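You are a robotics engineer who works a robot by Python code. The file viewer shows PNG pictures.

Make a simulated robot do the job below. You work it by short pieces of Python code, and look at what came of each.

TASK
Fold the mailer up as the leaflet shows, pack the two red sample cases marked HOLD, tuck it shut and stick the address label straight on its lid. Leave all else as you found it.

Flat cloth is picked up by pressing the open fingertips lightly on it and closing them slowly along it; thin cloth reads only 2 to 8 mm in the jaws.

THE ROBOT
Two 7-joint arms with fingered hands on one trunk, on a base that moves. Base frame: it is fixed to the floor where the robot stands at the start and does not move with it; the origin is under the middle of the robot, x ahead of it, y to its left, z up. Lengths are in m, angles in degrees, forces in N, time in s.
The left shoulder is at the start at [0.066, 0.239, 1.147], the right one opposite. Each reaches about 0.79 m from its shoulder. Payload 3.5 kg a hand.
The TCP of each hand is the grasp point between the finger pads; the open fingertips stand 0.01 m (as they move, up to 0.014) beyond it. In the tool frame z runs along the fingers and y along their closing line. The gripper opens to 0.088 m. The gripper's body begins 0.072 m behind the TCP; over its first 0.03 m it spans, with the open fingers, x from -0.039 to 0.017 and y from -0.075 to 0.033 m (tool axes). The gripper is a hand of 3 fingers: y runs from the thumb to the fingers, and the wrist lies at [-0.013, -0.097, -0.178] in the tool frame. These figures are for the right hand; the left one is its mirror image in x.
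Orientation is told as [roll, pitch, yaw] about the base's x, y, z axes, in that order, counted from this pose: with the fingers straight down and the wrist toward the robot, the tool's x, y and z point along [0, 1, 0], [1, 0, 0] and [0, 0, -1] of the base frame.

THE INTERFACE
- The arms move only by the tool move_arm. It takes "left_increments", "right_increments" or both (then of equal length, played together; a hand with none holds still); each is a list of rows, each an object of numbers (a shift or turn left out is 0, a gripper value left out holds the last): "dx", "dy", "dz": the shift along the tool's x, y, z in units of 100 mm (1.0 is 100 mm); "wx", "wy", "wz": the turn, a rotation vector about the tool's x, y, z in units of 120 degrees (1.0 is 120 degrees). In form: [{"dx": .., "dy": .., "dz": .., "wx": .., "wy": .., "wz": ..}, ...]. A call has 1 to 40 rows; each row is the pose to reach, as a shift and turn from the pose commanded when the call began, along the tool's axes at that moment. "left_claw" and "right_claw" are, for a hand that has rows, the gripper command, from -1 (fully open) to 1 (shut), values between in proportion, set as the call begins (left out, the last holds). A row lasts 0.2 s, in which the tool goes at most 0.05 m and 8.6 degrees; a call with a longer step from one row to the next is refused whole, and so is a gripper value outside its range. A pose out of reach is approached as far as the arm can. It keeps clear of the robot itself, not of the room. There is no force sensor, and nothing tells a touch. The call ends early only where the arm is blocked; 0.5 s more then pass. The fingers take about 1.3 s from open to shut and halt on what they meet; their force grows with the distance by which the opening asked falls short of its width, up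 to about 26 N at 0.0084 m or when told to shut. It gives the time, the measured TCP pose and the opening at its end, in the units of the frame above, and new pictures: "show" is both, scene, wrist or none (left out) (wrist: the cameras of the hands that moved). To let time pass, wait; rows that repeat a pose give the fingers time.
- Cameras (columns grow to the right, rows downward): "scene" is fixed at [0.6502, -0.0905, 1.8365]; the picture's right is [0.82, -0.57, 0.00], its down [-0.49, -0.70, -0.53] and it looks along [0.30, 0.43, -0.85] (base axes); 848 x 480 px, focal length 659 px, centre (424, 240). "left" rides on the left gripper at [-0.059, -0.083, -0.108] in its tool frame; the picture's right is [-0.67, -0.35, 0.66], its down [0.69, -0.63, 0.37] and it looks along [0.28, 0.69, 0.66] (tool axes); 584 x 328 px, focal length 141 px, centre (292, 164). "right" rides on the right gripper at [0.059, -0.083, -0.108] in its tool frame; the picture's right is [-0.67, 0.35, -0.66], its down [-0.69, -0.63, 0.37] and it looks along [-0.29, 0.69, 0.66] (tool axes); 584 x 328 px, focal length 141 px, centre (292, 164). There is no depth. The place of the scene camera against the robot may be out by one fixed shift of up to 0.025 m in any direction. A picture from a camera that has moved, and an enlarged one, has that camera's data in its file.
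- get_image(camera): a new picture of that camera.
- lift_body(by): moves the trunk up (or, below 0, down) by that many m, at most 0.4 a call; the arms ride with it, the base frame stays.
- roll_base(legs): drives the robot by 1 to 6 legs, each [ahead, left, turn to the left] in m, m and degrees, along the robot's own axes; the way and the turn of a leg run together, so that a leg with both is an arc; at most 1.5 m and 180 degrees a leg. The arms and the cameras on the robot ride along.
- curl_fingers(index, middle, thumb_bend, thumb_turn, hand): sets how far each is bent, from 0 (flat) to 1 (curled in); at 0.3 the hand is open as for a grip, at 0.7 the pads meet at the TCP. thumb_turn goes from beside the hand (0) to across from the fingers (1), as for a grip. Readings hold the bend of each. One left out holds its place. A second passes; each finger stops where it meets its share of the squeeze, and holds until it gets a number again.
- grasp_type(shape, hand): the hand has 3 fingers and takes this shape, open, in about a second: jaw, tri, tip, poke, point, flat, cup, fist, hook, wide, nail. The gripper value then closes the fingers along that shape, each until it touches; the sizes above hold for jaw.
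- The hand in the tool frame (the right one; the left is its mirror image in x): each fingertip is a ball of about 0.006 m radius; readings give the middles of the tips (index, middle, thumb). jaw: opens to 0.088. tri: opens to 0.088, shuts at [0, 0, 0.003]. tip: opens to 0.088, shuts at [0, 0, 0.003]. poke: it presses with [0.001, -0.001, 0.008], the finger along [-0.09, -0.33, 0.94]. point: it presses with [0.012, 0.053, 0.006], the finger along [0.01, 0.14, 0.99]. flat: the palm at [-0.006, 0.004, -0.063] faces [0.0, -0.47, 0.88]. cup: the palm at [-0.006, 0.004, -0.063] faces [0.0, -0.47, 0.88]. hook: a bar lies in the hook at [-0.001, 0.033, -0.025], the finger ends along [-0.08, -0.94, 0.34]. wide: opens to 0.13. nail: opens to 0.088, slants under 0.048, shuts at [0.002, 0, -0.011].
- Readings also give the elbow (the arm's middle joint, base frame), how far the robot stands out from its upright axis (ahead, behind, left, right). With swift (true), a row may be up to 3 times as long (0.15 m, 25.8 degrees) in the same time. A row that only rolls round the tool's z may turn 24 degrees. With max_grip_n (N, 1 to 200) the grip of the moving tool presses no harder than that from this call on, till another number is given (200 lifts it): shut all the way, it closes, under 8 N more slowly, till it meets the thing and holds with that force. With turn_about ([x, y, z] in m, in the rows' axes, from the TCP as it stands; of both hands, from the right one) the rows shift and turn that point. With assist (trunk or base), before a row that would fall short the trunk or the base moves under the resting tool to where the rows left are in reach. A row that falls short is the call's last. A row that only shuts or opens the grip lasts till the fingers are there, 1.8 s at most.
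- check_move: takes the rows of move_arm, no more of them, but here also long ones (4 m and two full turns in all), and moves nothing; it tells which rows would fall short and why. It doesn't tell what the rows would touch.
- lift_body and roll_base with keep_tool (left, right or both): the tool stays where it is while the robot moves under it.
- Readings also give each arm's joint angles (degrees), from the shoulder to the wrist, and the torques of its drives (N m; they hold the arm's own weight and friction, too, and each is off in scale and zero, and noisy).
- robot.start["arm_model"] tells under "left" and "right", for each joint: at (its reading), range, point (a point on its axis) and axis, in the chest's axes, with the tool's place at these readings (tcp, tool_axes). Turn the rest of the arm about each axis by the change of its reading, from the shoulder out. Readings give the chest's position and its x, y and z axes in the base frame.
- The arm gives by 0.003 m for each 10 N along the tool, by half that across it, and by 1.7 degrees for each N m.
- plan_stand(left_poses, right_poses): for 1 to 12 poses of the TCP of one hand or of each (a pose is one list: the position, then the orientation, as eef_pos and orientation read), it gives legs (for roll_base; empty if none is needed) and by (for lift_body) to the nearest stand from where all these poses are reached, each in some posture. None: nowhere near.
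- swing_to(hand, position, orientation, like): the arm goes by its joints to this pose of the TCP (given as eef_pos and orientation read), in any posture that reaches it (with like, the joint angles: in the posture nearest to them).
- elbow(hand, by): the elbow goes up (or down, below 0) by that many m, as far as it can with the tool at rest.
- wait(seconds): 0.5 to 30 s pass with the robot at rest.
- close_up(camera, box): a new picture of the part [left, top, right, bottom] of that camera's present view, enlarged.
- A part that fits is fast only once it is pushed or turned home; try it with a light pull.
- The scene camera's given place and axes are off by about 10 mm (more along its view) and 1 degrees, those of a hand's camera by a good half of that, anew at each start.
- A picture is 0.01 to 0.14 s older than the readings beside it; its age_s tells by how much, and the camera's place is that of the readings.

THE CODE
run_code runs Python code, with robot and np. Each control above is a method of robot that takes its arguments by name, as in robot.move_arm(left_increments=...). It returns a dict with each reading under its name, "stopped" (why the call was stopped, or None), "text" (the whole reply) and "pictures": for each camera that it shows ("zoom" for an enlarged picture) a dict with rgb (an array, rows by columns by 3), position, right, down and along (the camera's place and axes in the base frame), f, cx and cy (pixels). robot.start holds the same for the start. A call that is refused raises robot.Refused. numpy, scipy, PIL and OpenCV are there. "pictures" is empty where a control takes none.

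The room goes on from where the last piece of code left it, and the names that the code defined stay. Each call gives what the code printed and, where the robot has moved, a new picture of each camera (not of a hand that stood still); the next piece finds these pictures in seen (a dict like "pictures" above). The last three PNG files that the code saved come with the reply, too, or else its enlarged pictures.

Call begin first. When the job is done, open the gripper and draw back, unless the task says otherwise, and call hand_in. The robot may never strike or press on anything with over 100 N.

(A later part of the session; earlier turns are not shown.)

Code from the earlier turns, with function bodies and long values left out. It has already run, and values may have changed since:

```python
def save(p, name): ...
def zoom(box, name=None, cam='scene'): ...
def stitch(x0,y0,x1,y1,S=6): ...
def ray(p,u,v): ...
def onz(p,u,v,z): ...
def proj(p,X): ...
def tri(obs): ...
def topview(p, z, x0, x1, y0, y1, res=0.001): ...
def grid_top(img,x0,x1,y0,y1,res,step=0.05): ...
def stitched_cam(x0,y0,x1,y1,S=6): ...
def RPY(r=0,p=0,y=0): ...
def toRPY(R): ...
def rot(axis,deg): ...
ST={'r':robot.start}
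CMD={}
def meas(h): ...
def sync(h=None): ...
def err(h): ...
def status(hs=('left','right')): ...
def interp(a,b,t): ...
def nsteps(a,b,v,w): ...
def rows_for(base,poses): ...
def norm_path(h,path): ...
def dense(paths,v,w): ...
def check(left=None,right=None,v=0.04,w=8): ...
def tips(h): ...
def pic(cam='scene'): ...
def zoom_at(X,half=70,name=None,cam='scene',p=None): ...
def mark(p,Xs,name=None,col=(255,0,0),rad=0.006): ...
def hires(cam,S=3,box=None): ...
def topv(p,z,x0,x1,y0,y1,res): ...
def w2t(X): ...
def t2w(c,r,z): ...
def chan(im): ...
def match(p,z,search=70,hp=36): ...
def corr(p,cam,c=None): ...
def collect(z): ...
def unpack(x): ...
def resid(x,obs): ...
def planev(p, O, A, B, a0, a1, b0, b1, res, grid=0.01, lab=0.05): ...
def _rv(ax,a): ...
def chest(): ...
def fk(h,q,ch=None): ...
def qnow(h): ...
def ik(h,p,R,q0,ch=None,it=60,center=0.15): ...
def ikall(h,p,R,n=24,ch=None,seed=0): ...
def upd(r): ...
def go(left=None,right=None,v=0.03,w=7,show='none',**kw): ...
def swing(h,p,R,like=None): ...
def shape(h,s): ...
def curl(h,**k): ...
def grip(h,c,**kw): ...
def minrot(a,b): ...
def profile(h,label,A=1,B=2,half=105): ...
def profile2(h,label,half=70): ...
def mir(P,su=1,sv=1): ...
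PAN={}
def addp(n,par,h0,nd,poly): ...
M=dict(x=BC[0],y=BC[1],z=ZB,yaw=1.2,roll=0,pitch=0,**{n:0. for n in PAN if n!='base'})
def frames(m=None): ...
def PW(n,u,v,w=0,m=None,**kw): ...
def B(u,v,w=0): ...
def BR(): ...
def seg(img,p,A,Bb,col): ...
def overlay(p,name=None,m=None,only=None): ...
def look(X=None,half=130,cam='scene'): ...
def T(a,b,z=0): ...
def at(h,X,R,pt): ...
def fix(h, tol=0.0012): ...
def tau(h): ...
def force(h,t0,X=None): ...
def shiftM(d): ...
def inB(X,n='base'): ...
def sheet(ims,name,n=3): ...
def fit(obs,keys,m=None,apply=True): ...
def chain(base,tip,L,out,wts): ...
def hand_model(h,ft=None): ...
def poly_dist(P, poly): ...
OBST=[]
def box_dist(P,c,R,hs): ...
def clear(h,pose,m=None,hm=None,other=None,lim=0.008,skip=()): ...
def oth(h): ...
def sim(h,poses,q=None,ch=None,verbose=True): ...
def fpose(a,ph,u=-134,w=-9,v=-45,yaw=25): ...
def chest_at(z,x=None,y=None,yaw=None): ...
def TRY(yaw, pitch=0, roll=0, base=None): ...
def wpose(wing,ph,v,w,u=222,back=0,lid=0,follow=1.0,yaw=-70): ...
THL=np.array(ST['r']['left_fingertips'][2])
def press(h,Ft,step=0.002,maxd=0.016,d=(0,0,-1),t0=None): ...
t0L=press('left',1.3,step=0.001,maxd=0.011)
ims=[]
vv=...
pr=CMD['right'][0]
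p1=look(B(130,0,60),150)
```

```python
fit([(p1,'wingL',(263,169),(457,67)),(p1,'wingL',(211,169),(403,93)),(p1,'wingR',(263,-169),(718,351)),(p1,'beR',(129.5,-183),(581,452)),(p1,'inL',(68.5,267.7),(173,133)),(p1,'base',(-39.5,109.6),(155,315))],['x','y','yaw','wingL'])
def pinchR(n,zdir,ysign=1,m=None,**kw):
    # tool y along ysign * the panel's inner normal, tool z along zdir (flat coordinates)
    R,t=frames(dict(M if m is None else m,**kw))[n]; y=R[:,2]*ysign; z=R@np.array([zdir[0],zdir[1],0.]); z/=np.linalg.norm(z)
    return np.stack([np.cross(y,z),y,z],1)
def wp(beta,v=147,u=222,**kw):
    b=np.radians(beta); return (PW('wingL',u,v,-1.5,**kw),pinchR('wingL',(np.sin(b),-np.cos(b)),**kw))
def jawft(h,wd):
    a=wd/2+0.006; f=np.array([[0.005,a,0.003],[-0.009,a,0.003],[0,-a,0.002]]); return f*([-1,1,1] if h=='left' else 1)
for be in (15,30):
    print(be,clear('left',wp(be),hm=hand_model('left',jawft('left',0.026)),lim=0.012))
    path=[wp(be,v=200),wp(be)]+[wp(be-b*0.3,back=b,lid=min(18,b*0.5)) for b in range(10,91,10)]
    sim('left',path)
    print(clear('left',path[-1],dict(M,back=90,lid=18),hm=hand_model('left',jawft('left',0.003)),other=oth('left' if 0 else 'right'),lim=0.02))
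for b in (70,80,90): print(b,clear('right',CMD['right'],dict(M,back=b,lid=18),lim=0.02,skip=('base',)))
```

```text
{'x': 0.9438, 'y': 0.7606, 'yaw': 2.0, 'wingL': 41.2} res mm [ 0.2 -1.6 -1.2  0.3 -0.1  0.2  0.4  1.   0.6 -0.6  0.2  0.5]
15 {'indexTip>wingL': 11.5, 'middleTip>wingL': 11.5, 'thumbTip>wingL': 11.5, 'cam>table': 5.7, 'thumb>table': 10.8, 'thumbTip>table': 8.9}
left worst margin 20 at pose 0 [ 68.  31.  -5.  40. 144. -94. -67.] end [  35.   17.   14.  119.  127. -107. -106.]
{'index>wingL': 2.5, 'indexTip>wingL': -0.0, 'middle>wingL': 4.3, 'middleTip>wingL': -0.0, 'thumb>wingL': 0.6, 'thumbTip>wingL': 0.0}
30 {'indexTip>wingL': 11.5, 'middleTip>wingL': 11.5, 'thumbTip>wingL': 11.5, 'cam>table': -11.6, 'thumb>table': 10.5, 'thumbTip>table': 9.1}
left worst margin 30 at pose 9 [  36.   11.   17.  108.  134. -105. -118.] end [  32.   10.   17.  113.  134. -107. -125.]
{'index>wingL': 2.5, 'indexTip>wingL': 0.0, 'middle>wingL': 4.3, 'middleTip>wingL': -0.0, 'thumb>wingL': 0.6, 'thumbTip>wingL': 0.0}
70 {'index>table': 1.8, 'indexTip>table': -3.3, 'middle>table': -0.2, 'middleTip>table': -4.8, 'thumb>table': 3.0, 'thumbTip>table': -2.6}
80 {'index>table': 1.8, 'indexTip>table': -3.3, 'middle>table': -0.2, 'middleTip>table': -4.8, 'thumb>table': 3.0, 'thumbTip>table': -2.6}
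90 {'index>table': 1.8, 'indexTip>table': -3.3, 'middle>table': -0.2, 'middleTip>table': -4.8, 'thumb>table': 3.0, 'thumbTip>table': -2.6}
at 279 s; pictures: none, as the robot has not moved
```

```python
def claw_for(wd): return float(np.clip(1-2*wd/0.088,-1,1))
def wp(beta,v=147,u=222,tilt=10,**kw):
    b=np.radians(beta); R=pinchR('wingL',(np.sin(b),-np.cos(b)),**kw); R=R@rot([1,0,0],tilt)
    return (PW('wingL',u,v,-1.5,**kw),R)
print(wp(10)[1][:,2],wp(10,tilt=0)[1][:,2],clear('left',wp(10),hm=hand_model('left',jawft('left',0.03)),lim=0.02))
go(left=wp(10,v=205),v=0.015); shape('left','jaw'); grip('left',claw_for(0.03)); fix('left')
print(ST['r']['left_fingertips']); status(['left'])
go(left=wp(10,v=147),v=0.01)
overlay(look(wp(10)[0],110,'left'),'a.png')
```

```text
[ 0.1919 -0.6088 -0.7697] [ 0.1988 -0.7343 -0.649 ] {'index>wingL': 16.0, 'indexTip>wingL': 12.7, 'middle>wingL': 17.2, 'middleTip>wingL': 12.7, 'thumb>wingL': 13.1, 'thumbTip>wingL': 13.5, 'thumb>table': 12.7, 'thumbTip>table': 9.8}
[[-0.0053, 0.0208, 0.0036], [0.0087, 0.0209, 0.003], [0.0002, -0.0202, 0.0025]]
left pos [1.1593 0.9495 0.8707] ori [8.7, -38.7, -85.8] w 0.0306 err mm [-0.2  0.9  0.5] deg [ 0.2 -0.2  0.2] 
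   q [73.1, 36.1, -17.0, 39.8, 144.3, -94.7, -59.9] elbow [0.8409, 1.1234, 0.9437]
at 286 s; pictures: scene, right, left, a.png
```

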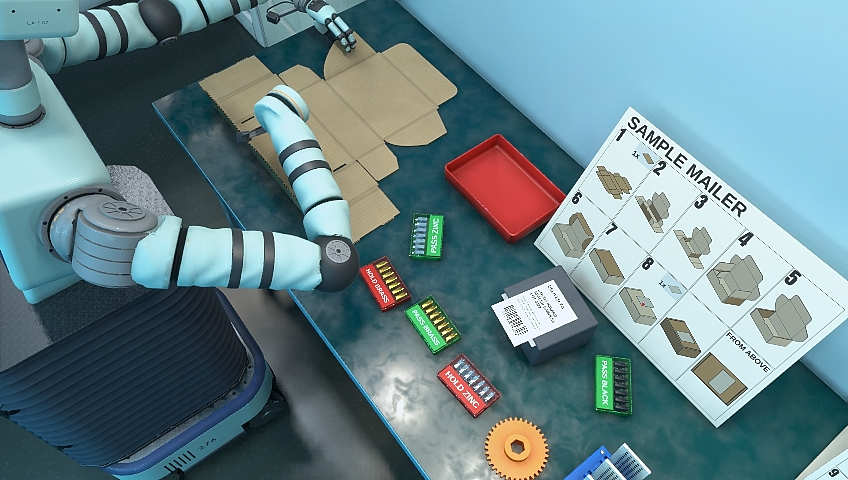

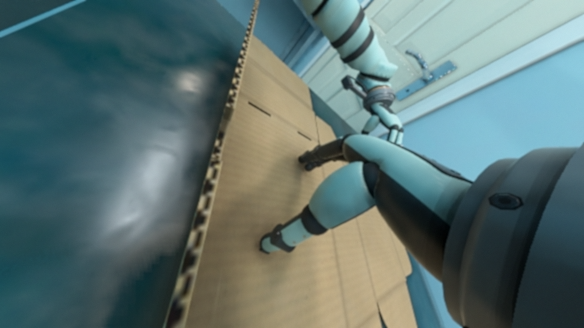

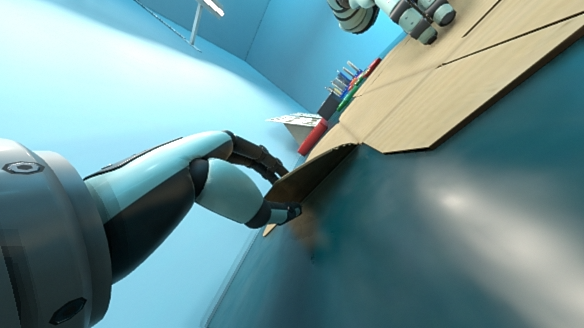

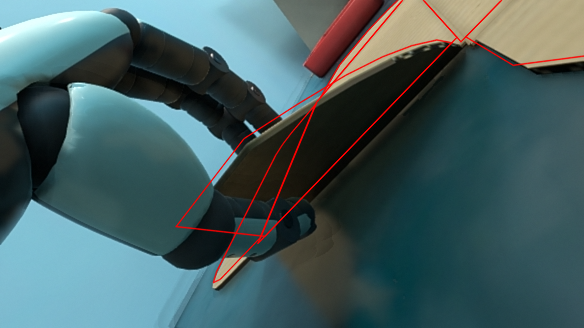

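```python
grip('left',1.0,max_grip_n=12); print(ST['r']['left_grip_width'],ST['r']['left_fingertips'])
go(left=[wp(10+b*0.1,back=b,lid=min(16,b*0.5)) for b in range(3,31,3)],v=0.008,w=3); status(['left'])
p1=look(B(130,0,90),170); overlay(p1,'b.png',dict(M,back=30,lid=15))
```

```text
0.001 [[-0.0043, 0.0044, 0.0033], [0.0092, 0.0034, 0.0027], [0.0, -0.0089, 0.0026]]
left pos [1.1087 0.9014 0.9124] ori [63.8, -27.8, -116.3] w 0.0001 err mm [-1.4 -1.9 -0.9] deg [ 0.5  0.2 -0.2] 
   q [49.0, 32.2, -4.5, 86.6, 125.1, -69.2, -91.7] elbow [0.7663, 1.1401, 0.8445]
at 293 s; pictures: scene, left, b.png
```

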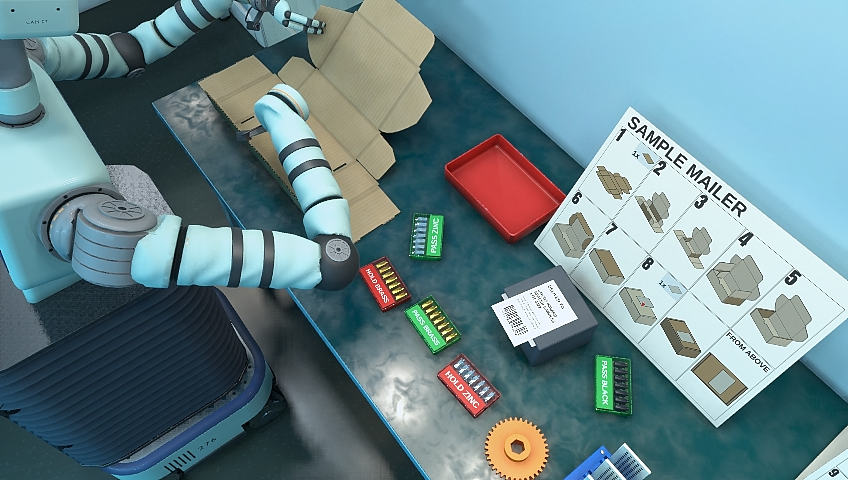

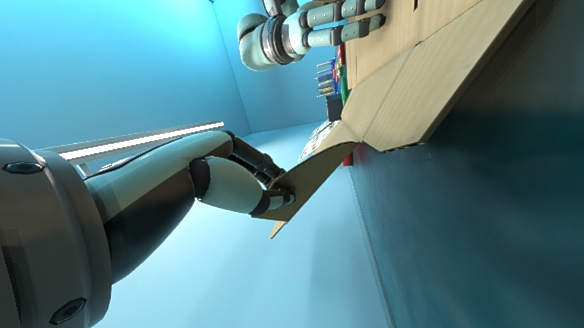

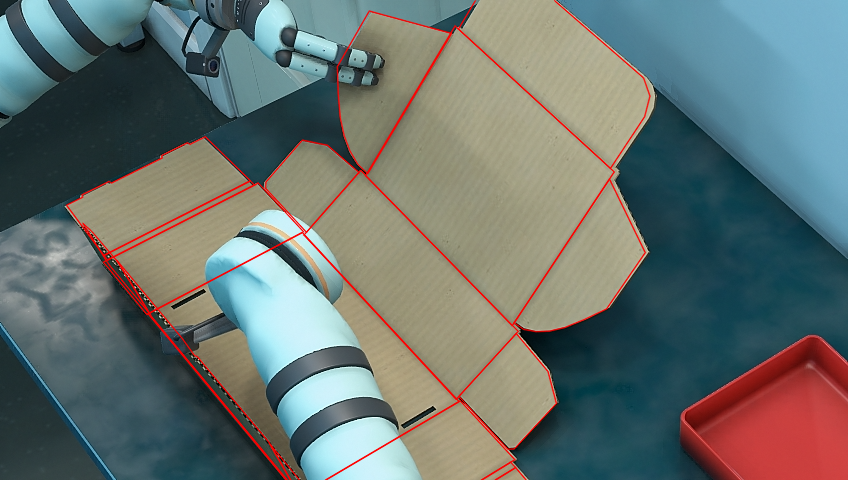

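```python
M.update(back=30,lid=15)
def armclear(h,q,ch=None,m=None):
    p,R,pts,axs=fk(h,q,ch); P=np.array([pts[3]+(pts[5]-pts[3])*s for s in np.linspace(0,1,7)]+[pts[1]+(pts[3]-pts[1])*s for s in (0.5,0.75)])
    r=np.array([0.068,0.058,0.05,0.048,0.048,0.05,0.055,0.062,0.062])
    d={n:float((box_dist(P,c,Rr,hs)-r).min()) for n,c,Rr,hs in OBST}
    d['box']=min(float((poly_dist((P-t)@Rr,PAN[n]['poly'])-r).min()) for n,(Rr,t) in frames(m).items())
    k=min(d,key=d.get); return k,round(d[k]*1000),np.round(pts[3],2).tolist()
print(armclear('left',qnow('left')))
HMc=hand_model('left')
seq=[dict(back=b,lid=16,wingL=41) for b in range(40,81,10)]+[dict(back=80,lid=16,wingL=w_) for w_ in (20,0,-20)]+[dict(back=b,lid=16,wingL=-20) for b in (90,100,110,120,128)]
for dz in (0,0.06,0.12):
    ch=chest_at(1.048+dz); path=[wp(13,**s) for s in seq]; mg,Q=sim('left',path,ch=ch)
    for s,q,po in zip(seq,Q,path): print('  ',s,np.round(q),armclear('left',q,ch,dict(M,**s)),clear('left',po,dict(M,**s),hm=HMc,skip=('wingL',),lim=0.015))
```

```text
('table', 54, [0.76, 1.14, 0.85])
left worst margin -902 at pose 8 [ 170.   24. -147.   43.  164. -159. -113.] end [ 110.   82. -101.  101.  164.  -84. -172.]
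   {'back': 40, 'lid': 16, 'wingL': 41} [  45.   28.    0.   91.  124.  -71. -100.] ('table', 41, [0.75, 1.13, 0.83]) {}
   {'back': 50, 'lid': 16, 'wingL': 41} [  41.   25.    4.   98.  123.  -73. -107.] ('table', 33, [0.73, 1.12, 0.81]) {}
   {'back': 60, 'lid': 16, 'wingL': 41} [  37.   21.    7.  103.  124.  -76. -115.] ('table', 21, [0.71, 1.11, 0.79]) {}
   {'back': 70, 'lid': 16, 'wingL': 41} [  33.   17.   10.  108.  125.  -80. -124.] ('table', 14, [0.69, 1.09, 0.77]) {}
   {'back': 80, 'lid': 16, 'wingL': 41} [  29.   12.   12.  111.  128.  -85. -133.] ('table', 2, [0.67, 1.08, 0.76]) {}
   {'back': 80, 'lid': 16, 'wingL': 20} [  42.   21.   10.   90.  154. -108. -128.] ('table', 16, [0.73, 1.11, 0.8]) {}
   {'back': 80, 'lid': 16, 'wingL': 0} [  58.   29.   -0.   62.  164. -142. -115.] ('table', 48, [0.8, 1.12, 0.87]) {}
   {'back': 80, 'lid': 16, 'wingL': -20} [ 141.   38. -147.   29.  164. -164. -102.] ('box', 225, [0.82, 1.04, 1.24]) {}
   {'back': 90, 'lid': 16, 'wingL': -20} [ 170.   24. -147.   43.  164. -159. -113.] ('box', 294, [0.71, 0.94, 1.33]) {}
   {'back': 100, 'lid': 16, 'wingL': -20} [ 130.   68. -111.   61.  164. -132. -164.] ('wall', 261, [0.78, 1.18, 1.2]) {}
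   {'back': 110, 'lid': 16, 'wingL': -20} [ 137.   51. -141.   49.  164. -158. -170.] ('wall', 226, [0.81, 1.11, 1.22]) {}
   {'back': 120, 'lid': 16, 'wingL': -20} [ 166.   24. -147.   47.  164. -158. -169.] ('box', 228, [0.73, 0.95, 1.32]) {}
   {'back': 128, 'lid': 16, 'wingL': -20} [ 110.   82. -101.  101.  164.  -84. -172.] ('box', 187, [0.74, 1.25, 1.14]) {}
left worst margin -948 at pose 8 [ 162.   18. -147.   34.  164. -164. -117.] end [  51.   44.  -28.   84.  164. -131. -170.]
   {'back': 40, 'lid': 16, 'wingL': 41} [  41.   20.    3.   80.  125.  -78. -110.] ('table', 40, [0.72, 1.1, 0.87]) {}
   {'back': 50, 'lid': 16, 'wingL': 41} [  37.   17.    6.   87.  124.  -81. -117.] ('table', 33, [0.7, 1.09, 0.86]) {}
   {'back': 60, 'lid': 16, 'wingL': 41} [  33.   13.    9.   92.  125.  -84. -124.] ('table', 23, [0.68, 1.08, 0.84]) {}
   {'back': 70, 'lid': 16, 'wingL': 41} [  29.    9.   12.   97.  127.  -89. -133.] ('table', 20, [0.66, 1.06, 0.83]) {}
   {'back': 80, 'lid': 16, 'wingL': 41} [  26.    6.   14.  100.  130.  -94. -141.] ('table', 13, [0.64, 1.05, 0.82]) {}
   {'back': 80, 'lid': 16, 'wingL': 20} [  39.   17.   10.   77.  155. -118. -134.] ('table', 29, [0.71, 1.09, 0.86]) {}
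   {'back': 80, 'lid': 16, 'wingL': 0} [  60.   34.  -17.   42.  164. -156. -121.] ('table', 128, [0.79, 1.13, 0.97]) {}
   {'back': 80, 'lid': 16, 'wingL': -20} [ 131.   42. -147.   32.  164. -164. -105.] ('wall', 232, [0.81, 1.07, 1.28]) {}
   {'back': 90, 'lid': 16, 'wingL': -20} [ 162.   18. -147.   34.  164. -164. -117.] ('box', 320, [0.71, 0.92, 1.37]) {}
   {'back': 100, 'lid': 16, 'wingL': -20} [  93.   56.  -88.   52.  164. -131. -172.] ('box', 204, [0.81, 1.17, 1.13]) {}
   {'back': 110, 'lid': 16, 'wingL': -20} [ 104.   52. -104.   46.  164. -157. -167.] ('wall', 216, [0.83, 1.14, 1.17]) {}
   {'back': 120, 'lid': 16, 'wingL': -20} [  61.   49.  -42.   74.  164. -130. -172.] ('box', 133, [0.78, 1.19, 1.0]) {}
   {'back': 128, 'lid': 16, 'wingL': -20} [  51.   44.  -28.   84.  164. -131. -170.] ('box', 125, [0.75, 1.18, 0.96]) {}
left worst margin -905 at pose 10 [ 162.  -11.  -19.    2.  155. -163.  102.] end [ 170.   -9.   11.    2.  161. -162. -172.]
   {'back': 40, 'lid': 16, 'wingL': 41} [  40.   14.    8.   64.  125.  -86. -121.] ('table', 81, [0.72, 1.07, 0.94]) {}
   {'back': 50, 'lid': 16, 'wingL': 41} [  35.   10.   11.   72.  125.  -89. -127.] ('table', 70, [0.69, 1.06, 0.92]) {}
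   {'back': 60, 'lid': 16, 'wingL': 41} [  31.    7.   14.   78.  126.  -93. -134.] ('table', 61, [0.67, 1.05, 0.9]) {}
   {'back': 70, 'lid': 16, 'wingL': 41} [  27.    4.   16.   82.  128.  -98. -141.] ('table', 55, [0.65, 1.04, 0.89]) {}
   {'back': 80, 'lid': 16, 'wingL': 41} [  24.    0.   19.   85.  131. -104. -149.] ('table', 49, [0.63, 1.02, 0.88]) {}
   {'back': 80, 'lid': 16, 'wingL': 20} [  39.   13.   13.   59.  155. -130. -140.] ('table', 79, [0.71, 1.07, 0.93]) {}
   {'back': 80, 'lid': 16, 'wingL': 0} [  68.   20.   41.    2.  164. -164.  -79.] ('table', 91, [0.81, 1.08, 1.06]) {}
   {'back': 80, 'lid': 16, 'wingL': -20} [  64.   11.  122.    2.  164. -164.   76.] ('table', -4, [0.78, 1.05, 1.0]) {}
   {'back': 90, 'lid': 16, 'wingL': -20} [  77.  -20.  123.   64.  153. -156.  172.] ('box', -7, [0.76, 0.88, 1.03]) {}
   {'back': 100, 'lid': 16, 'wingL': -20} [  83.   18.  -49.    2.  164. -164.  172.] ('box', 87, [0.83, 1.01, 1.12]) {}
   {'back': 110, 'lid': 16, 'wingL': -20} [ 162.  -11.  -19.    2.  155. -163.  102.] ('box', 334, [0.61, 0.79, 1.39]) {}
   {'back': 120, 'lid': 16, 'wingL': -20} [ 170.  -23.  -10.    2.  156. -143.  -71.] ('box', 331, [0.56, 0.75, 1.36]) {}
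   {'back': 128, 'lid': 16, 'wingL': -20} [ 170.   -9.   11.    2.  161. -162. -172.] ('box', 355, [0.57, 0.81, 1.42]) {}
at 293 s; pictures: none, as the robot has not moved
```

```python
for be1,w1 in ((-20,41),(-45,41),(-45,60),(-70,55)):
    seq=[dict(back=b,lid=16,wingL=41+(w1-41)*(b-30)/65) for b in (40,50,60,70,80,88,95)]
    path=[wp(13+(be1-13)*(s['back']-30)/65,**s) for s in seq]; print(be1,w1); mg,Q=sim('left',path)
    for s,q,po in list(zip(seq,Q,path))[2::2]: print('  ',s['back'],np.round(q),armclear('left',q,None,dict(M,**s)),clear('left',po,dict(M,**s),hm=HMc,skip=('wingL',),lim=0.02,other=oth('right')))
for b in (90,95): print(b,clear('right',CMD['right'],dict(M,back=b,lid=16),lim=0.04,skip=('base',)),armclear('right',qnow('right'),None,dict(M,back=b,lid=16)))
```

```text
-20 41
left worst margin 15 at pose 6 [  28.   32.    4.  129.  109.  -80. -107.] end [  28.   32.    4.  129.  109.  -80. -107.]
   60 [ 43.  33.   1. 104. 123. -78. -98.] ('table', 64, [0.73, 1.15, 0.83]) {}
   80 [  36.   33.    3.  119.  116.  -79. -102.] ('table', 73, [0.7, 1.16, 0.81]) {}
   95 [  28.   32.    4.  129.  109.  -80. -107.] ('table', 74, [0.67, 1.17, 0.8]) {}
-45 41
left worst margin 13 at pose 6 [ 45.  52. -10. 131. 106. -84. -71.] end [ 45.  52. -10. 131. 106. -84. -71.]
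   60 [ 49.  40.  -4. 102. 125. -82. -87.] ('table', 93, [0.76, 1.18, 0.87]) {}
   80 [ 47.  47.  -7. 118. 117. -84. -80.] ('box', 109, [0.74, 1.21, 0.88]) {}
   95 [ 45.  52. -10. 131. 106. -84. -71.] ('box', 104, [0.73, 1.23, 0.89]) {}
-45 60
left worst margin 3 at pose 6 [ 43.  51. -16. 141.  79. -78. -45.] end [ 43.  51. -16. 141.  79. -78. -45.]
   60 [ 47.  43.  -7. 110. 111. -73. -78.] ('table', 107, [0.75, 1.19, 0.87]) {}
   80 [ 45.  50. -11. 129.  94. -73. -61.] ('box', 109, [0.73, 1.22, 0.88]) {}
   95 [ 43.  51. -16. 141.  79. -78. -45.] ('box', 104, [0.72, 1.22, 0.89]) {}
-70 55
left worst margin 15 at pose 6 [ 70.  61. -33. 129. 108. -91. -30.] end [ 70.  61. -33. 129. 108. -91. -30.]
   60 [ 55.  47. -13. 104. 121. -82. -71.] ('box', 112, [0.78, 1.19, 0.91]) {}
   80 [ 62.  57. -22. 119. 114. -86. -50.] ('box', 103, [0.78, 1.22, 0.96]) {}
   95 [ 70.  61. -33. 129. 108. -91. -30.] ('box', 81, [0.79, 1.22, 0.99]) {}
90 {'cam>front': 22.0, 'middle>back': 30.7, 'middleTip>back': 34.5, 'wrist>lid': 25.0, 'flange>lid': 35.6, 'wrist>tuck': 26.0, 'wrist>wingR': 28.7, 'index>table': 1.8, 'indexTip>table': -3.3, 'middle>table': 0.2, 'middleTip>table': -4.4, 'thumb>table': 2.8, 'thumbTip>table': -2.8} ('box', 23, [0.83, 0.4, 0.94])
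95 {'cam>front': 22.0, 'middle>back': 27.7, 'middleTip>back': 34.4, 'wrist>lid': 7.1, 'flange>lid': 23.0, 'palm>lid': 36.3, 'middle>lid': 35.7, 'wrist>tuck': 7.6, 'wrist>wingR': 11.8, 'index>table': 1.8, 'indexTip>table': -3.3, 'middle>table': 0.2, 'middleTip>table': -4.4, 'thumb>table': 2.8, 'thumbTip>table': -2.8} ('box', 5, [0.83, 0.4, 0.94])
at 293 s; pictures: none, as the robot has not moved
```

```python
grip('left',1.0,max_grip_n=7)
def bstate(b): return dict(back=b,lid=14,wingL=float(np.interp(b,[30,95],[41,52])))
def bbeta(b): return float(np.interp(b,[30,95,128],[13,-65,-90]))
go(left=[wp(bbeta(b),**bstate(b)) for b in range(35,86,5)],v=0.008,w=3); status(['left'])
M.update(bstate(85))
p1=look(B(50,0,120),190); overlay(p1,'b.png'); overlay(look(meas('left')[0],110,'left'),'a.png')
```

```text
left pos [0.975  0.8924 0.9452] ori [44.9, 13.1, -120.3] w 0.0001 err mm [-1.6 -1.6 -1. ] deg [0.3 0.1 0. ] 
   q [63.3, 59.2, -24.4, 122.3, 113.3, -84.9, -49.1] elbow [0.7792, 1.2302, 0.9662]
at 303 s; pictures: scene, left, b.png, a.png
```

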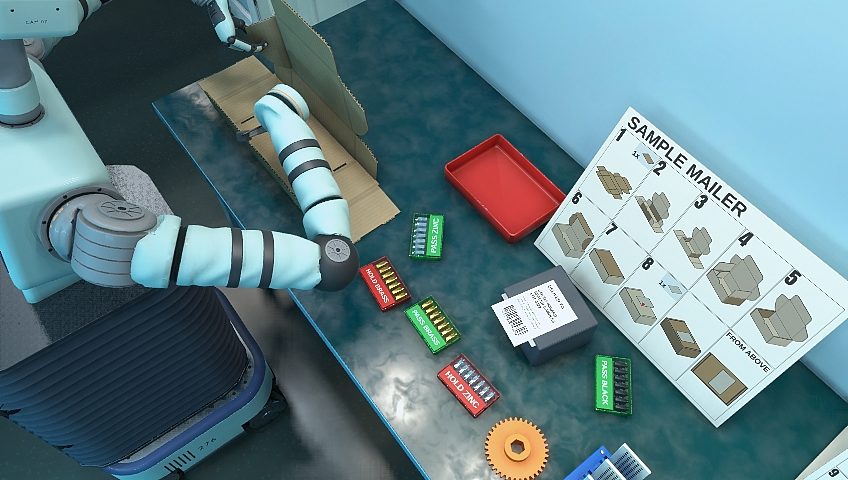

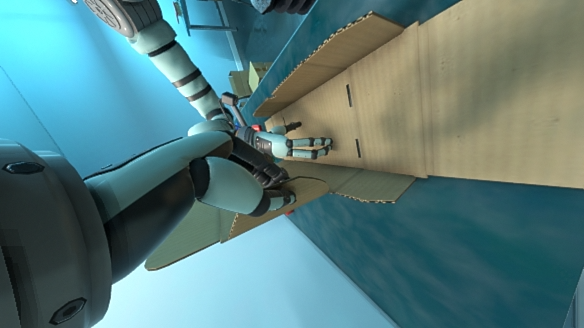

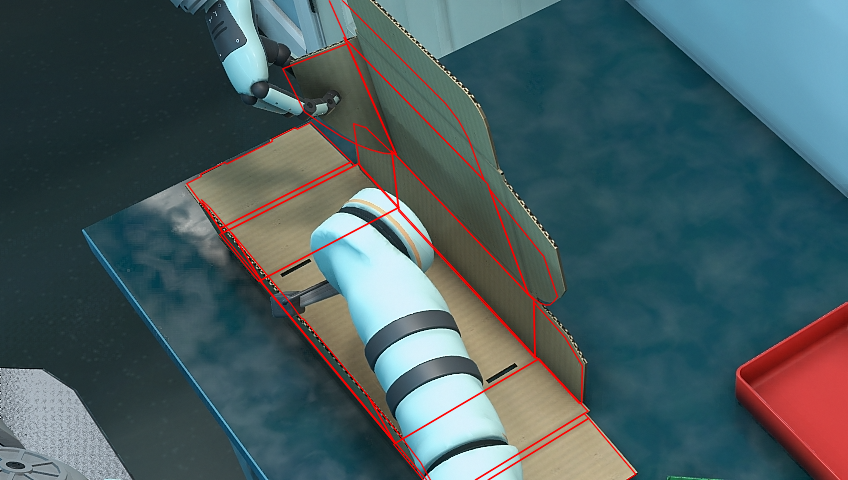

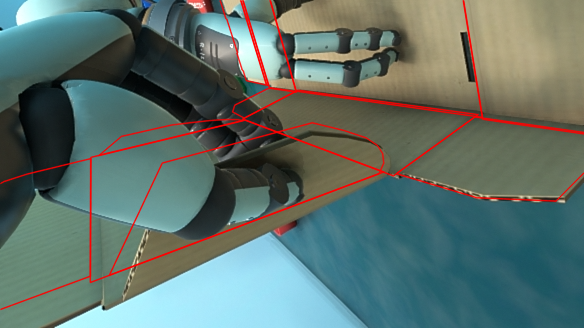

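```python
go(left=[wp(bbeta(b),**bstate(b)) for b in range(80,49,-5)],v=0.01,w=3); M.update(bstate(50))
pr=CMD['right'][0]
go(right=[(pr+[0,0,0.016],None)],v=0.005)
HR3=(B(0,-232,14),TRY(25))
path=[(B(0,5,70),TRY(60)),(B(5,-150,70),TRY(55)),(B(0,-232,60),TRY(25)),HR3]
sim('right',path)
for po in path: print(clear('right',po,lim=0.02))
for b in (100,115,128):
    mm=dict(M,**bstate(b)); mm['lid']=8
    print(b,clear('right',HR3,mm,lim=0.03,skip=('inR','spR','outR')),clear('left',wp(bbeta(b),**bstate(b)),mm,skip=('wingL',),lim=0.03))
sim('left',[wp(bbeta(b),**bstate(b)) for b in range(55,131,5)])
go(right=path,v=0.02); fix('right'); press('right',11,maxd=0.02)
p1=look(B(50,0,120),190); overlay(p1,'b.png')
```

```text
right worst margin 14 at pose 2 [ 51.  91. -35. 130.  89. -64.  52.] end [ 46.  87. -37. 129.  79. -61.  53.]
{}
{}
{}
{'index>outR': 17.9, 'indexTip>outR': 14.7, 'index>spR': 14.2, 'indexTip>spR': 10.2, 'middleTip>spR': 19.0, 'index>inR': 11.6, 'indexTip>inR': 6.5, 'middle>inR': 7.9, 'middleTip>inR': 3.2, 'thumb>inR': 12.2, 'thumbTip>inR': 6.5, 'index>table': 15.8, 'indexTip>table': 10.7, 'middle>table': 12.1, 'middleTip>table': 7.4, 'thumb>table': 16.4, 'thumbTip>table': 10.7}
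100 {'index>beR': 26.3, 'indexTip>beR': 29.6, 'middle>beR': 29.2, 'index>table': 15.8, 'indexTip>table': 10.7, 'middle>table': 12.1, 'middleTip>table': 7.4, 'thumb>table': 16.4, 'thumbTip>table': 10.7} {}
115 {'index>beR': 17.9, 'indexTip>beR': 25.4, 'middle>beR': 26.4, 'index>table': 15.8, 'indexTip>table': 10.7, 'middle>table': 12.1, 'middleTip>table': 7.4, 'thumb>table': 16.4, 'thumbTip>table': 10.7} {}
128 {'index>beR': 14.6, 'indexTip>beR': 21.4, 'middle>beR': 26.5, 'index>table': 15.8, 'indexTip>table': 10.7, 'middle>table': 12.1, 'middleTip>table': 7.4, 'thumb>table': 16.4, 'thumbTip>table': 10.7} {'index>front': 2.9, 'middle>front': 4.4, 'flange>tuck': 19.6, 'index>feL': 3.4, 'indexTip>feL': 26.8, 'middle>feL': 11.1, 'thumb>feL': 23.8}
left worst margin -55 at pose 15 [  69.   57.  -52.  144.   78. -108.   -2.] end [  69.   57.  -52.  144.   78. -108.   -2.]
right pressed 16.0 F [-0.1  0.  11.2] err [-0.  -0.1  6.7] tips [[43.4, -206.7, 4.0], [47.9, -219.3, 2.6], [-46.0, -253.0, 2.4]]
at 317 s; pictures: scene, right, left, b.png
```

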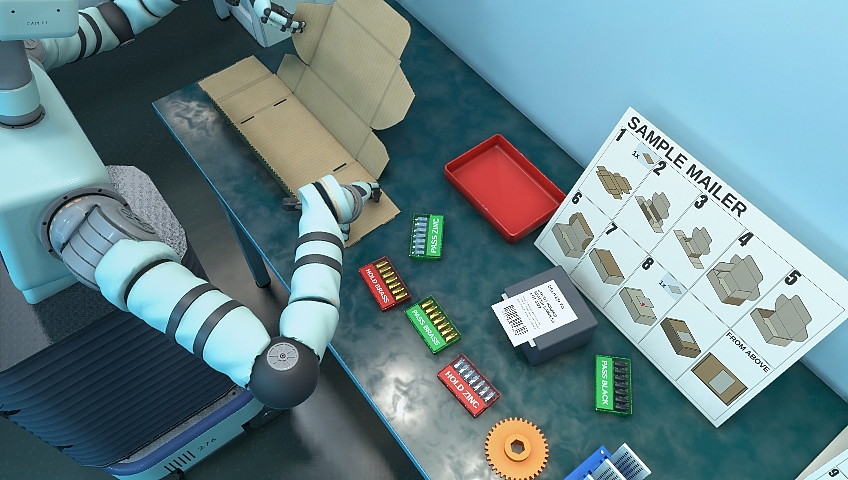

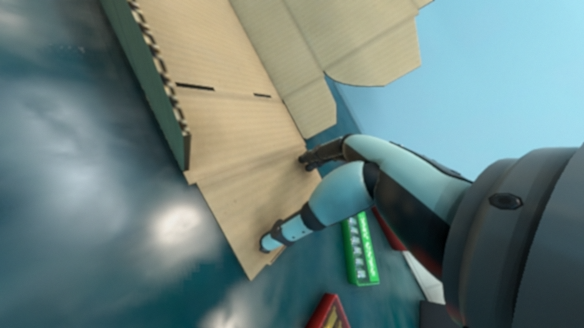

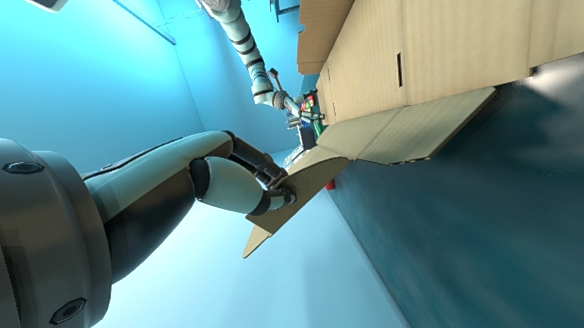

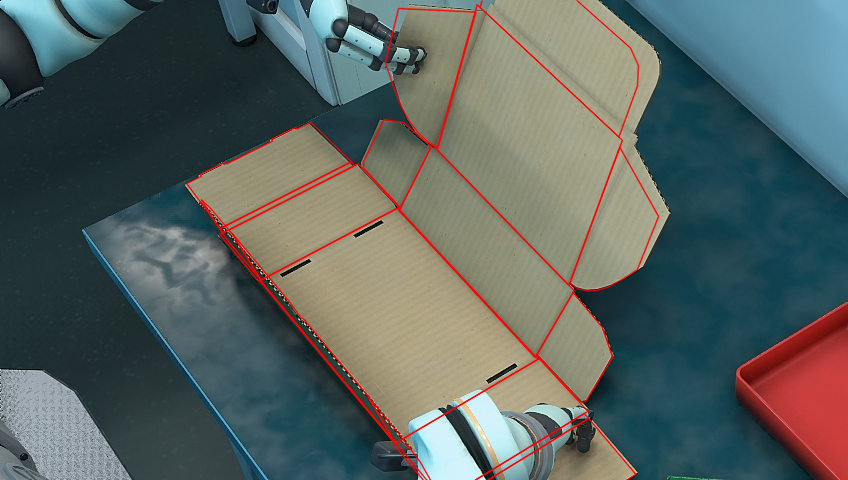

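```python
def bstate(b): return dict(back=b,lid=12,wingL=float(np.interp(b,[30,95,128],[41,52,45])))
for z,x_ in ((1.048,0.39),(1.17,0.47),(1.17,0.41)):
    ch=chest_at(z,x=x_); print(z,x_)
    q0=ik('left',*CMD['left'],qnow('left'),ch)[0]
    mg,Q=sim('left',[wp(bbeta(b),**bstate(b)) for b in range(55,131,5)],q=q0,ch=ch); print(np.round(q0),armclear('left',Q[-1],ch,dict(M,**bstate(128))))
    q,e,mg,_=ik('right',*CMD['right'],qnow('right'),ch); print(' right',np.round(q),e,mg)
```

```text
1.048 0.39
left worst margin 13 at pose 15 [  67.   52.  -43.  131.   85. -104.  -28.] end [  67.   52.  -43.  131.   85. -104.  -28.]
[ 66.  26.   3.  67. 119. -99. -85.] ('box', 44, [0.72, 1.19, 0.95])
 right [ 53.  73. -40. 109.  83. -65.  40.] 3.377941573558523e-07 35.06234536932968
1.17 0.47
left worst margin 12 at pose 15 [  31.   38.  -43.  132.   57. -101.  -43.] end [  31.   38.  -43.  132.   57. -101.  -43.]
[ 43.  20.   1.  73. 116. -94. -98.] ('box', 44, [0.66, 1.18, 0.95])
 right [ 34.  64. -47. 107.  61. -52.  40.] 1.784533119995853e-07 36.903378189870566
1.17 0.41
left worst margin 24 at pose 15 [ 33.  32. -36. 120.  59. -99. -55.] end [ 33.  32. -36. 120.  59. -99. -55.]
[  58.   15.   11.   46.  111. -100. -108.] ('box', 44, [0.62, 1.15, 0.94])
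 right [ 41.  58. -48.  93.  69. -52.  30.] 1.8199806047122245e-07 51.2428322868475
at 317 s; pictures: none, as the robot has not moved
```

```python
r=upd(robot.lift_body(by=0.13,keep_tool='both')); print(r['chest position']); status()
print(check(left=[wp(bbeta(b),**bstate(b)) for b in range(55,131,5)])[:300])
go(left=[wp(bbeta(b),**bstate(b)) for b in range(55,121,5)],v=0.01,w=3); status()
M.update(bstate(120))
p1=look(B(20,-30,80),150); overlay(p1,'b.png'); save(p1,'c.png'); overlay(look(meas('left')[0],300,'left'),'a.png')
```

```text
[0.4693, 0.7789, 1.1864]
left pos [1.0661 0.8991 0.9408] ori [57.3, -12.9, -121.7] w 0.0 err mm [-0.9 -1.1  0.3] deg [ 0.4  0.3 -0.1] 
   q [43.4, 28.4, -14.3, 69.3, 125.1, -80.4, -106.8] elbow [0.7252, 1.1287, 0.9937]
right pos [0.952  0.5282 0.8107] ori [-0.2, -1.4, 27.1] w 0.082 err mm [ 0.3 -0.5  7. ] deg [ 0.5 -1.3  0.1] 
   q [31.9, 62.5, -46.9, 104.7, 59.5, -49.3, 37.5] elbow [0.6529, 0.2964, 1.0579]
every row is in reach
left fingertips at the last pose, as now bent (base frame): [[0.889, 0.895, 0.877], [0.896, 0.885, 0.885], [0.893, 0.9, 0.888]]
left pos [0.9032 0.8942 0.9036] ori [43.1, 35.1, -115.3] w 0.0006 err mm [-1.4  0.7  0.4] deg [0.3 0.  0.2] 
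   q [37.3, 43.7, -44.1, 127.0, 67.4, -91.7, -44.5] elbow [0.6861, 1.192, 1.003]
right pos [0.9534 0.5297 0.8107] ori [0.0, -1.2, 27.0] w 0.0779 err mm [1.7 1.  7. ] deg [ 0.5 -1.1  0. ] 
   q [32.2, 62.4, -47.0, 104.5, 59.9, -49.5, 37.4] elbow [0.6499, 0.298, 1.0582]
at 326 s; pictures: scene, left, b.png, c.png, a.png
```

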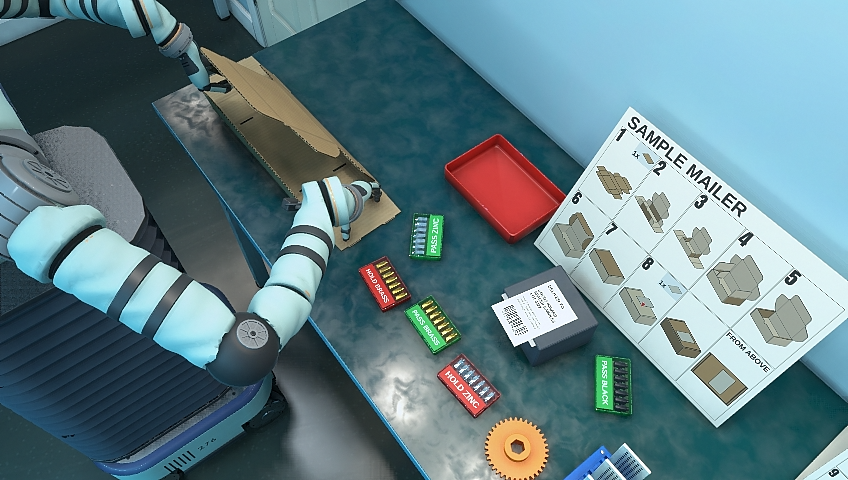

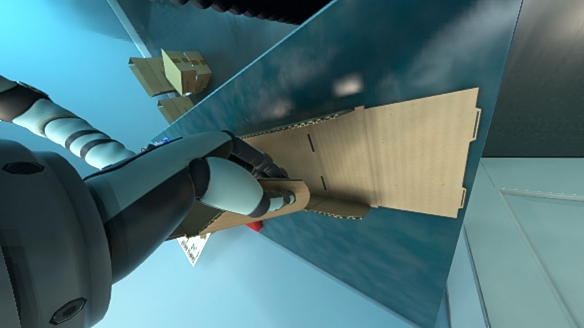

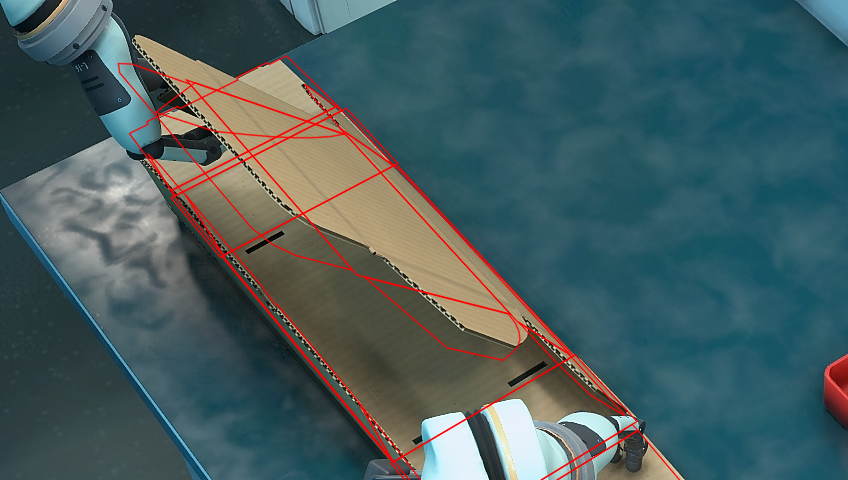

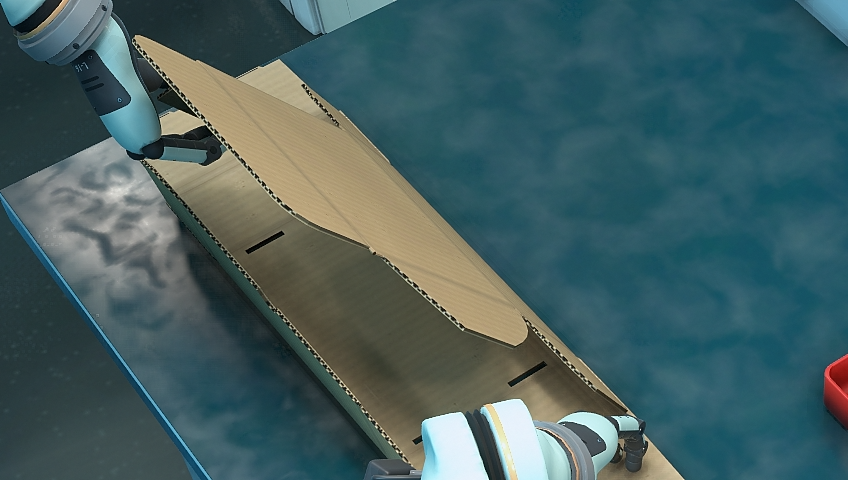

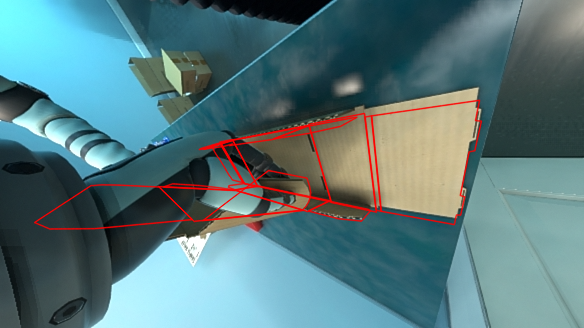

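```python
Mold=dict(M)
fit([(p1,'base',(-39.5,109.6),(265,242)),(p1,'base',(39.5,-109.6),(527,374)),(p1,'inL',(68.5,267.7),(280,60)),(p1,'wingR',(263,-169,-1.5),(464,329)),(p1,'wingR',(211,-169,-1.5),(516,346)),(p1,'beR',(129.5,-183,-1.5),(597,391)),(p1,'lid',(292,-105,-1.5),(372,250)),(p1,'beL',(129.5,183,-1.5),(304,84))],['x','y','yaw','back','lid'])
print(inB(meas('left')[0],'wingL'))
overlay(p1,'b.png')
```

```text
{'x': 0.9418, 'y': 0.7599, 'yaw': 2.8, 'back': 117.1, 'lid': 9.5} res mm [-0.1  0.5 -0.1  0.4  0.1 -0.9  0.2 -0.5 -0.8  0.6 -0.7 -0.5  1.8  1.3 -0.4 -0.9]
[218.2 154.3   2.8]
at 326 s; pictures: b.png
```

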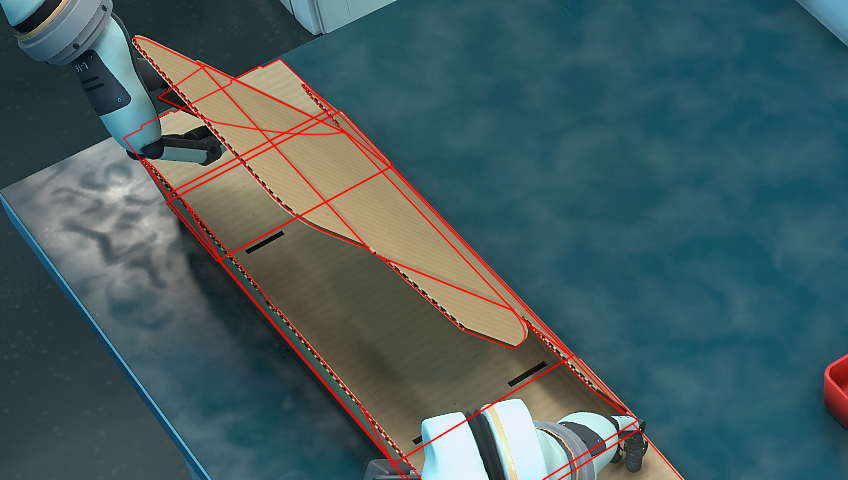

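```python
M['wingL']=51; print(inB(meas('left')[0],'wingL'))
P0_,R0_=CMD['left']; loc=inB(P0_,'wingL')
def bp(b,lid=9.5,fo=0.0): return (PW('wingL',*loc,back=b,lid=lid),BR()@rot([0,1,0],-(b-117.1)*fo)@BR().T@R0_)
for b in (122,127): print(clear('left',bp(b),dict(M,back=b),skip=('wingL',),lim=0.02))
go(left=[bp(120),bp(124),bp(127.5)],v=0.005)
p1=look(B(20,-30,80),150); overlay(p1,'a.png',dict(M,back=127.5))
go(left=[bp(b,lid=l,fo=0.4) for b,l in ((120,8),(112,6),(104,4),(96,2),(90,0))],v=0.008)
grip('left',claw_for(0.04))
M.update(back=90,lid=0)
p2=look(B(20,-30,80),150); overlay(p2,'b.png'); save(p2,'c.png')
```

```text
[218.2 154.5  -0.9]
{'index>front': 16.1, 'middle>front': 19.1, 'index>feL': 16.4}
{'index>front': 6.1, 'middle>front': 6.6, 'index>feL': 4.4, 'middle>feL': 9.8}
at 334 s; pictures: scene, left, a.png, b.png, c.png
```

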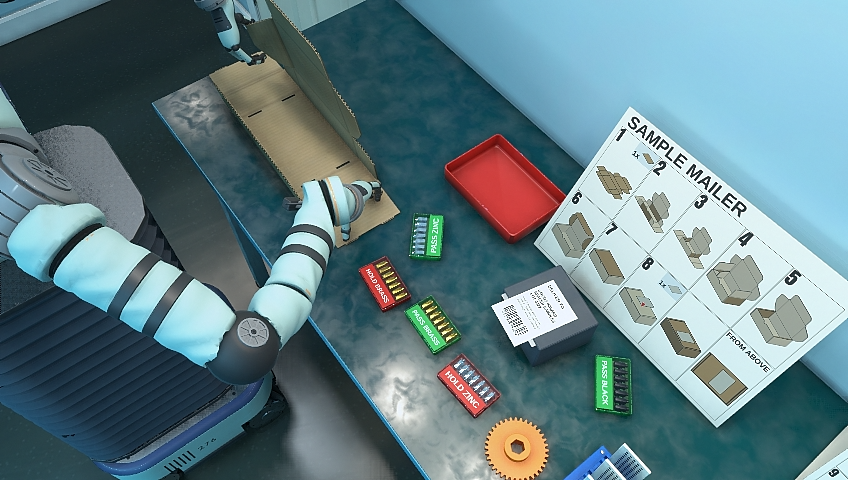

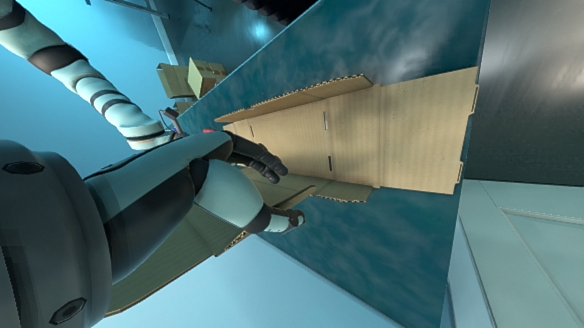

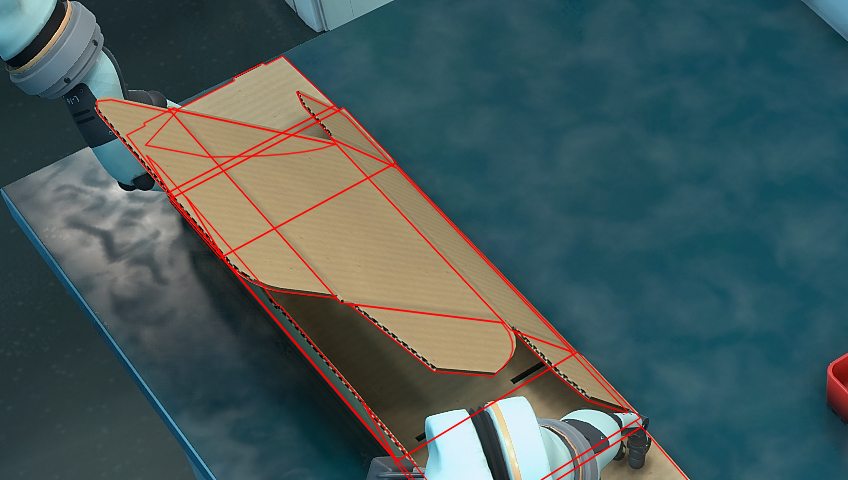

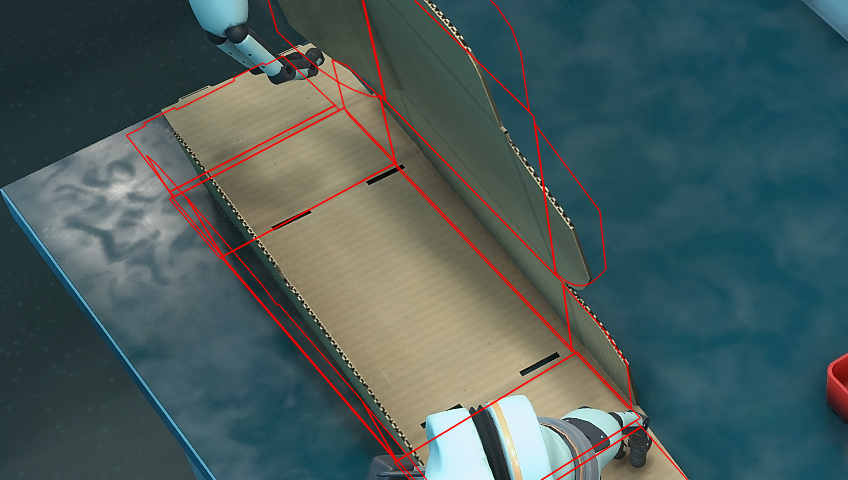

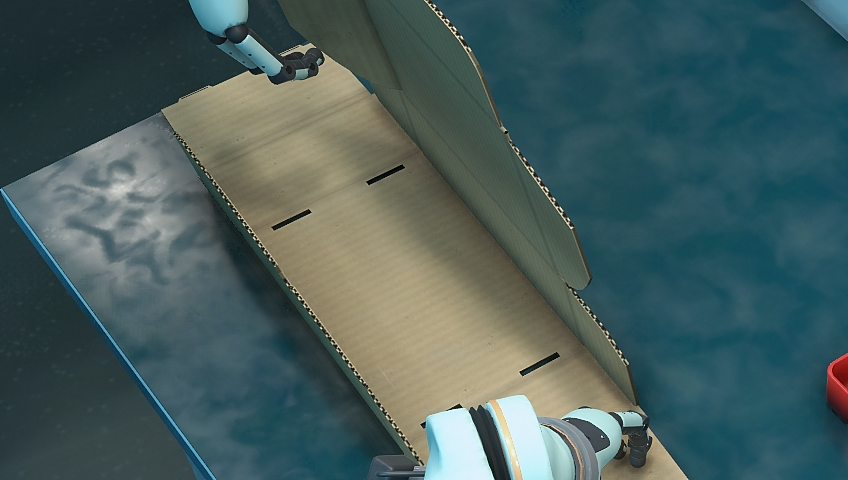

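```python
pl,Rl=CMD['left']
go(left=[(pl-0.06*Rl[:,2],None)],v=0.015)
p2=look(B(20,-20,90),170); save(p2,'c.png')
p3=look(cam='left',half=300); p3=corr(hires('left',2),'left'); save(p3,'a.png')
```

```text
at 339 s; pictures: scene, right, left, c.png, a.png
```

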